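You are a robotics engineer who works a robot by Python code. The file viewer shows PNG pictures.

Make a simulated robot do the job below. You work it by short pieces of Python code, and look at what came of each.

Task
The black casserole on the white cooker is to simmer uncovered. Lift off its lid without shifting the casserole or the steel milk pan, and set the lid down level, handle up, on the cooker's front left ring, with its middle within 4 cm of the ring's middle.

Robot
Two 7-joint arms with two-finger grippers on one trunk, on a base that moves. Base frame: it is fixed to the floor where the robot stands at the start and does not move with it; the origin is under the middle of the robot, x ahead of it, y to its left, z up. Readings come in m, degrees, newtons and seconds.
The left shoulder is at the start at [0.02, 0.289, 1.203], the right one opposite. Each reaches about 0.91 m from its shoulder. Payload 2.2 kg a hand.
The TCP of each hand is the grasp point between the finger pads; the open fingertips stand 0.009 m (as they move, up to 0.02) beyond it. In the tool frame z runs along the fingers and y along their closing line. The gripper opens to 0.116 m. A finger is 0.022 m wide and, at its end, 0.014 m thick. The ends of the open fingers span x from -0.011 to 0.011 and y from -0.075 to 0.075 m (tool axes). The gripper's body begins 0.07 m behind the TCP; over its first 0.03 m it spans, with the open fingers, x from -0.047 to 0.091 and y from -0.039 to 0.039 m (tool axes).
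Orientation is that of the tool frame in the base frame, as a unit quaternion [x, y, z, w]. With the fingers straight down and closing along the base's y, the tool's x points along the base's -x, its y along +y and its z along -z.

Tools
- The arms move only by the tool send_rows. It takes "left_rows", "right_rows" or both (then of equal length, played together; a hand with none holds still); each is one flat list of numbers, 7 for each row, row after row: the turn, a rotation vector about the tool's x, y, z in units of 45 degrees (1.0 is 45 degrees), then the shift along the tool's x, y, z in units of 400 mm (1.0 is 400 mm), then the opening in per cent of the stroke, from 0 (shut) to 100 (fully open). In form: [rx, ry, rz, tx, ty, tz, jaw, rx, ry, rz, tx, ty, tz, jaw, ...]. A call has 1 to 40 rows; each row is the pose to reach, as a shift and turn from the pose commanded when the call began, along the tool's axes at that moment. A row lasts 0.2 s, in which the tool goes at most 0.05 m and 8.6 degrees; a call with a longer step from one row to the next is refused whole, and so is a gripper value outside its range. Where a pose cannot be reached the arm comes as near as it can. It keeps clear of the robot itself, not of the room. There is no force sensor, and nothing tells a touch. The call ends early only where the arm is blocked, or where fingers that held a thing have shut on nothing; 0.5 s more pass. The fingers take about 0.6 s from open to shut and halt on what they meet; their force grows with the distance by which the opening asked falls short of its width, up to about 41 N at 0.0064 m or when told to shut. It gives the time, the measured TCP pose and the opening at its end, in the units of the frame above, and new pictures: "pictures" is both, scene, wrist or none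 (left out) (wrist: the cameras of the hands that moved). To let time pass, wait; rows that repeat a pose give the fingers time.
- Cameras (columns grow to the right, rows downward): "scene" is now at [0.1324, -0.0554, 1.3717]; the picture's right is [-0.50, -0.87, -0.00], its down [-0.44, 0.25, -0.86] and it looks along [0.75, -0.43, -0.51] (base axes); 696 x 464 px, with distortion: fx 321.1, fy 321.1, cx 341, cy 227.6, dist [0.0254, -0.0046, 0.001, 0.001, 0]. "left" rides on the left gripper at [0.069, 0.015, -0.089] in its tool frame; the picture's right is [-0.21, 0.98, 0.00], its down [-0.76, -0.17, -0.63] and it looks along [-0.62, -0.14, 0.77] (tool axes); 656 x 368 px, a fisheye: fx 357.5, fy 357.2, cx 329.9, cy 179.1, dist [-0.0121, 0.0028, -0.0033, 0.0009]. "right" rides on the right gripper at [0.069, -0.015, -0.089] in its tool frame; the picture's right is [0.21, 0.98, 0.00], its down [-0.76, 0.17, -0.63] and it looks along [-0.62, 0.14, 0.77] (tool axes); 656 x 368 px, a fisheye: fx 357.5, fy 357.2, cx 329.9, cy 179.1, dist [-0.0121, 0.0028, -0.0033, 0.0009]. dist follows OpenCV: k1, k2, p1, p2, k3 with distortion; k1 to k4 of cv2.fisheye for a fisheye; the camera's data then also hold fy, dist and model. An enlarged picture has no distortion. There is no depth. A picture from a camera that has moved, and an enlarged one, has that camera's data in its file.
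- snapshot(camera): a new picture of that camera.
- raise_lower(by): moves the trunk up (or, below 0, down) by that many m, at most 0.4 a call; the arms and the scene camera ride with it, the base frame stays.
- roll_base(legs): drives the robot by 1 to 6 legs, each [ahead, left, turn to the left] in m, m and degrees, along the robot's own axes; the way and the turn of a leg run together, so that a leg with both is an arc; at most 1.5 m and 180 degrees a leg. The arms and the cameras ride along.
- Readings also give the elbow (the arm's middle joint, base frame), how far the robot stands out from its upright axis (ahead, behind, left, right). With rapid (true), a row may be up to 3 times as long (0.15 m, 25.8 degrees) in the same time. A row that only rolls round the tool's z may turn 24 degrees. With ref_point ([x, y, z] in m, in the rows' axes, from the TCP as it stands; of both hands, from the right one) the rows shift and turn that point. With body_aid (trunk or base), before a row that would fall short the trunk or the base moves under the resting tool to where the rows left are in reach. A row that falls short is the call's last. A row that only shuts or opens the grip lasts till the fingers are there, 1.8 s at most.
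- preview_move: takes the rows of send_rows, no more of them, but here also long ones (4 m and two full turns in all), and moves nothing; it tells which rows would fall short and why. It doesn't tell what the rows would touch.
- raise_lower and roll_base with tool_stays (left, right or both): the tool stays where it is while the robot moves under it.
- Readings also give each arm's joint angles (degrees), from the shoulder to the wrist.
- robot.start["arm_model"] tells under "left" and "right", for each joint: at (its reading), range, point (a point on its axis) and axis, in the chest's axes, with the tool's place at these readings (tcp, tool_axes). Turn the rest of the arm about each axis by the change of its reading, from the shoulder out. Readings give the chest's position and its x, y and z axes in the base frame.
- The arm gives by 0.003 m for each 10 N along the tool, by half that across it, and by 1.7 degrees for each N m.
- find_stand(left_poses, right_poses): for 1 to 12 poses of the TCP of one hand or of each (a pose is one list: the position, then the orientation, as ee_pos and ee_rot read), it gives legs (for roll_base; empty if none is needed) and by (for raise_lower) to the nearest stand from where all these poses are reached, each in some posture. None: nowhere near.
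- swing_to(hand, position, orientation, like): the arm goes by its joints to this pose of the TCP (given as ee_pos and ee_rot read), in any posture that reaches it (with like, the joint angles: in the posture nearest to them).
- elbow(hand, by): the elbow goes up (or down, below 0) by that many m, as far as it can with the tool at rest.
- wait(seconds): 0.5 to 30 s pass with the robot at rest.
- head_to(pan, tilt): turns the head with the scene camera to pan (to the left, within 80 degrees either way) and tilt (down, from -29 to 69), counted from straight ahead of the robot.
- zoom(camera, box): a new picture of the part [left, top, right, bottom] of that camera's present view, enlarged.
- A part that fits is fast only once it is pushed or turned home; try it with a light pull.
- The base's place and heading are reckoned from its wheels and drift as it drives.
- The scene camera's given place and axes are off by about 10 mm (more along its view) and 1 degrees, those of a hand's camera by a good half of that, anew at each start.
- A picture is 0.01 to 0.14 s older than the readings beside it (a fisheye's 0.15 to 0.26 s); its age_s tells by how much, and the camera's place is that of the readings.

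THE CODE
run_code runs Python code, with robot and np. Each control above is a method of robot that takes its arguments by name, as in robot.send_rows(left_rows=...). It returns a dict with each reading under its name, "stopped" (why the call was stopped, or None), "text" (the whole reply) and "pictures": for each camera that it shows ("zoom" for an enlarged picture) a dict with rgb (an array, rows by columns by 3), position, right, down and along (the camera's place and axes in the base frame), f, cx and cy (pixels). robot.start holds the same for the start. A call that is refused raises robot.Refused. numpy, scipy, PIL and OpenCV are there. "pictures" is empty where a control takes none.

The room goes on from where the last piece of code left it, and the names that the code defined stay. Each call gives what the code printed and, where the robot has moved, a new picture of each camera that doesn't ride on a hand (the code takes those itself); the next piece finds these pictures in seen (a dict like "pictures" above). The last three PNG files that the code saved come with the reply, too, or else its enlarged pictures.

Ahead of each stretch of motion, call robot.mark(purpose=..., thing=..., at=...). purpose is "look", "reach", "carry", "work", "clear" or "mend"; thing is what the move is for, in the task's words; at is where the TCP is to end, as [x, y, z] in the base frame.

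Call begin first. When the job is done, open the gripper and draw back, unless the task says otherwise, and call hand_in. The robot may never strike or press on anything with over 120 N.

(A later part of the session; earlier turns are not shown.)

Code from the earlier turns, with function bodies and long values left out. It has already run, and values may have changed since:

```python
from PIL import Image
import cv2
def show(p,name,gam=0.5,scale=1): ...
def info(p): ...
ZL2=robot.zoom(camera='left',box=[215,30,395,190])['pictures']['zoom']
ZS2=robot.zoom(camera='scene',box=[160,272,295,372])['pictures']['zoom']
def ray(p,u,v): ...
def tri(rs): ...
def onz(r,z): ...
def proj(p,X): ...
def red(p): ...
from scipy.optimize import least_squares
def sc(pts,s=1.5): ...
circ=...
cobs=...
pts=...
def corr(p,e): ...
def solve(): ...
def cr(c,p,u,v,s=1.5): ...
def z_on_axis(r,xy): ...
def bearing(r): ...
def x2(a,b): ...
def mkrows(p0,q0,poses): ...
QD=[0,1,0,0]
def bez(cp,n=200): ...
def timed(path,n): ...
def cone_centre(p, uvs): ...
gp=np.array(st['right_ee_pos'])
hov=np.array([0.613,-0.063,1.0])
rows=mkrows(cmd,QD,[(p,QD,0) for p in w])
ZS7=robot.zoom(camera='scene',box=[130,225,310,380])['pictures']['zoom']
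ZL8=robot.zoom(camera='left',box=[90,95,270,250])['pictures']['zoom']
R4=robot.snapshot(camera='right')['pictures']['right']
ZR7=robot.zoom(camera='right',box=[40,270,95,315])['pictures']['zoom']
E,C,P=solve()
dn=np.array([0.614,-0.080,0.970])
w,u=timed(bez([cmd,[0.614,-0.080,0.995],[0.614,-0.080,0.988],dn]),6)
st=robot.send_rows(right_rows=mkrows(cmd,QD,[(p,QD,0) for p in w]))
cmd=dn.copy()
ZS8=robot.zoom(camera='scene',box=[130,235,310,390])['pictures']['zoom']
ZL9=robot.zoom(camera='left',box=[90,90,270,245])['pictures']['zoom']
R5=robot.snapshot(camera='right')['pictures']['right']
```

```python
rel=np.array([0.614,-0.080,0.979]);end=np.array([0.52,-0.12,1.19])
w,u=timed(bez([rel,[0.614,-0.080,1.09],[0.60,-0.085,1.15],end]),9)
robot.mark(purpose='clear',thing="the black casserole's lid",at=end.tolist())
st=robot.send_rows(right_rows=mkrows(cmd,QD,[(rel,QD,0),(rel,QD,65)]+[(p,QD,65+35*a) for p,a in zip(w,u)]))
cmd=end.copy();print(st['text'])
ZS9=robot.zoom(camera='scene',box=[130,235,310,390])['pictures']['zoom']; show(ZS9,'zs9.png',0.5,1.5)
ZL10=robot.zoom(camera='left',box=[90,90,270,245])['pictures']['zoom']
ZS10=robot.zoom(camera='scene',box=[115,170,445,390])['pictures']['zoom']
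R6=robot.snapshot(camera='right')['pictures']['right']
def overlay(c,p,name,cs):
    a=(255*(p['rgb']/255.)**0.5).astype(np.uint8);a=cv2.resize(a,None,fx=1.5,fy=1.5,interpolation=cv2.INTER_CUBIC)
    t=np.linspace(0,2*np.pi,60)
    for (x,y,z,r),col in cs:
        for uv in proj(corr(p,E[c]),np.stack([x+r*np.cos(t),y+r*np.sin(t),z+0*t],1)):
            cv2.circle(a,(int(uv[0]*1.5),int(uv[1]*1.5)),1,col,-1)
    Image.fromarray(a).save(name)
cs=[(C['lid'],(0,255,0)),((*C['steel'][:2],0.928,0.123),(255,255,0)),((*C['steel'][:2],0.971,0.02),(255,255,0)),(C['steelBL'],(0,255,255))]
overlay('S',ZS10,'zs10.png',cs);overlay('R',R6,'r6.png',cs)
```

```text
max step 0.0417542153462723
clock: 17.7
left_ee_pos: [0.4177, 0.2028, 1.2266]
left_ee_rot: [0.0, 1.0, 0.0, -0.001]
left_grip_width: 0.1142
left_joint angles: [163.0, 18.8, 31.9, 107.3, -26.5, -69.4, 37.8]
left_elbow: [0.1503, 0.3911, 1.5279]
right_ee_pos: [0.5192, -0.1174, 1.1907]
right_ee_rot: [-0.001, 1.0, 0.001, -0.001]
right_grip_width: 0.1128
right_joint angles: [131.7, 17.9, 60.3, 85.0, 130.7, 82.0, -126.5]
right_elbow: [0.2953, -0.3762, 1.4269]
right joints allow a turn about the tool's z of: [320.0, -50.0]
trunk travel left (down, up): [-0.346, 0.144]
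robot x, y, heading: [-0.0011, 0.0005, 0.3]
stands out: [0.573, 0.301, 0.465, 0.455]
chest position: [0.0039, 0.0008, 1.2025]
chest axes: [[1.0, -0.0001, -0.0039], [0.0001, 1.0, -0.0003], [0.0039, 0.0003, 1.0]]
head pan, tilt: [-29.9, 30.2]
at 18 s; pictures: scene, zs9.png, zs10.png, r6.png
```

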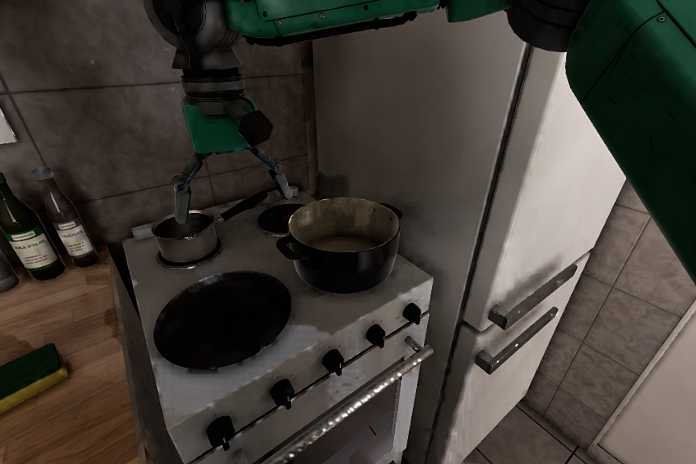

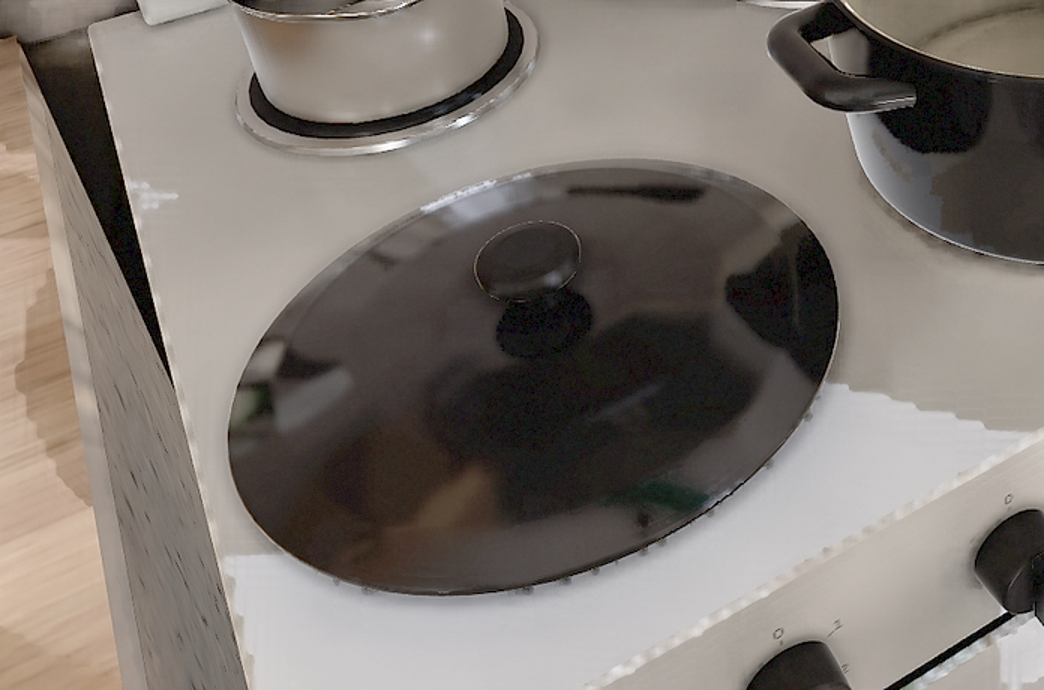

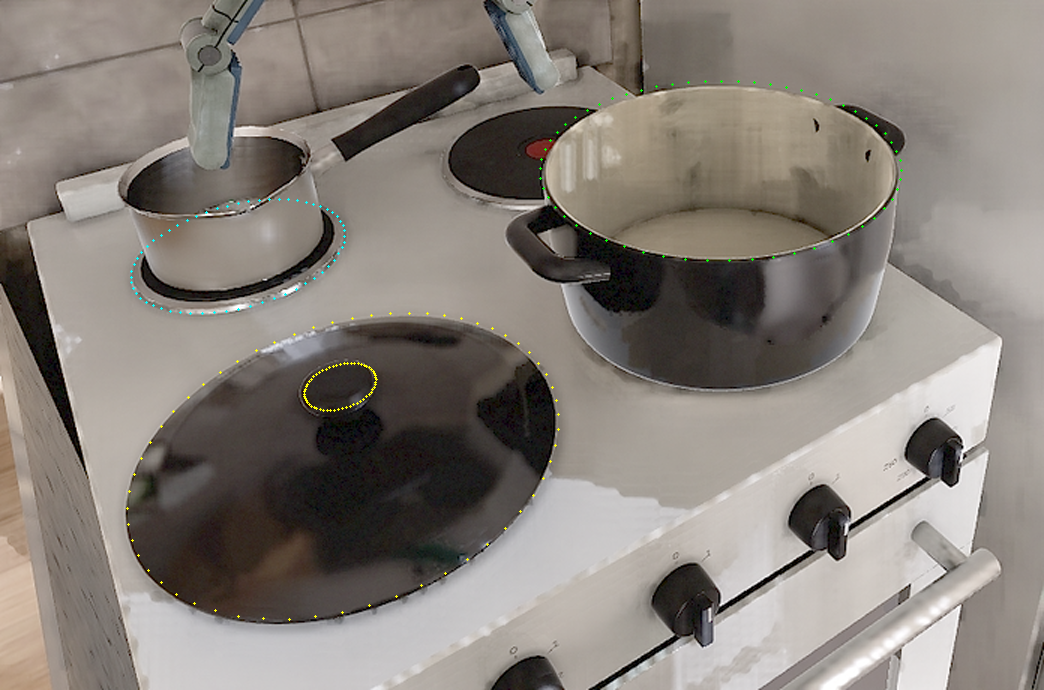

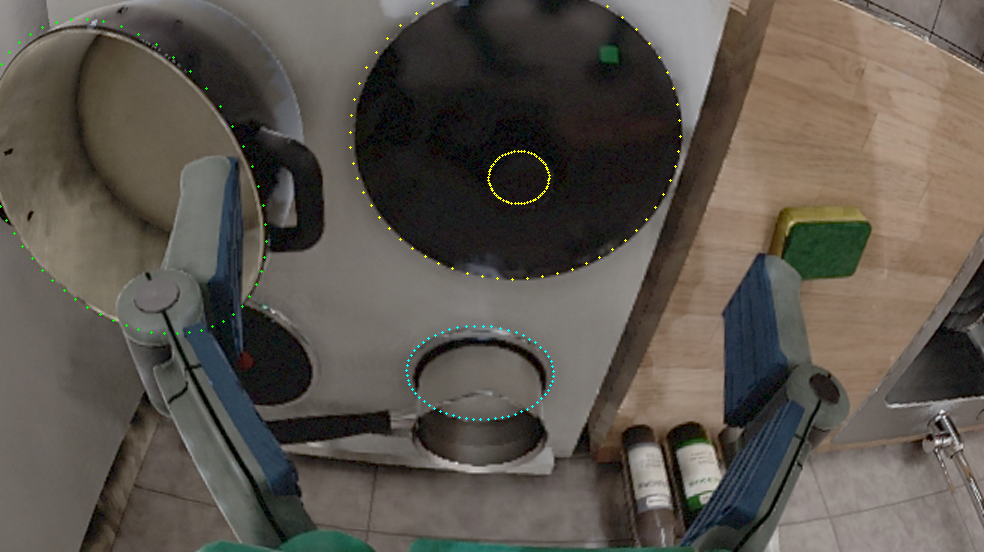

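Request:
hand_in()

```text
Handed in.
```

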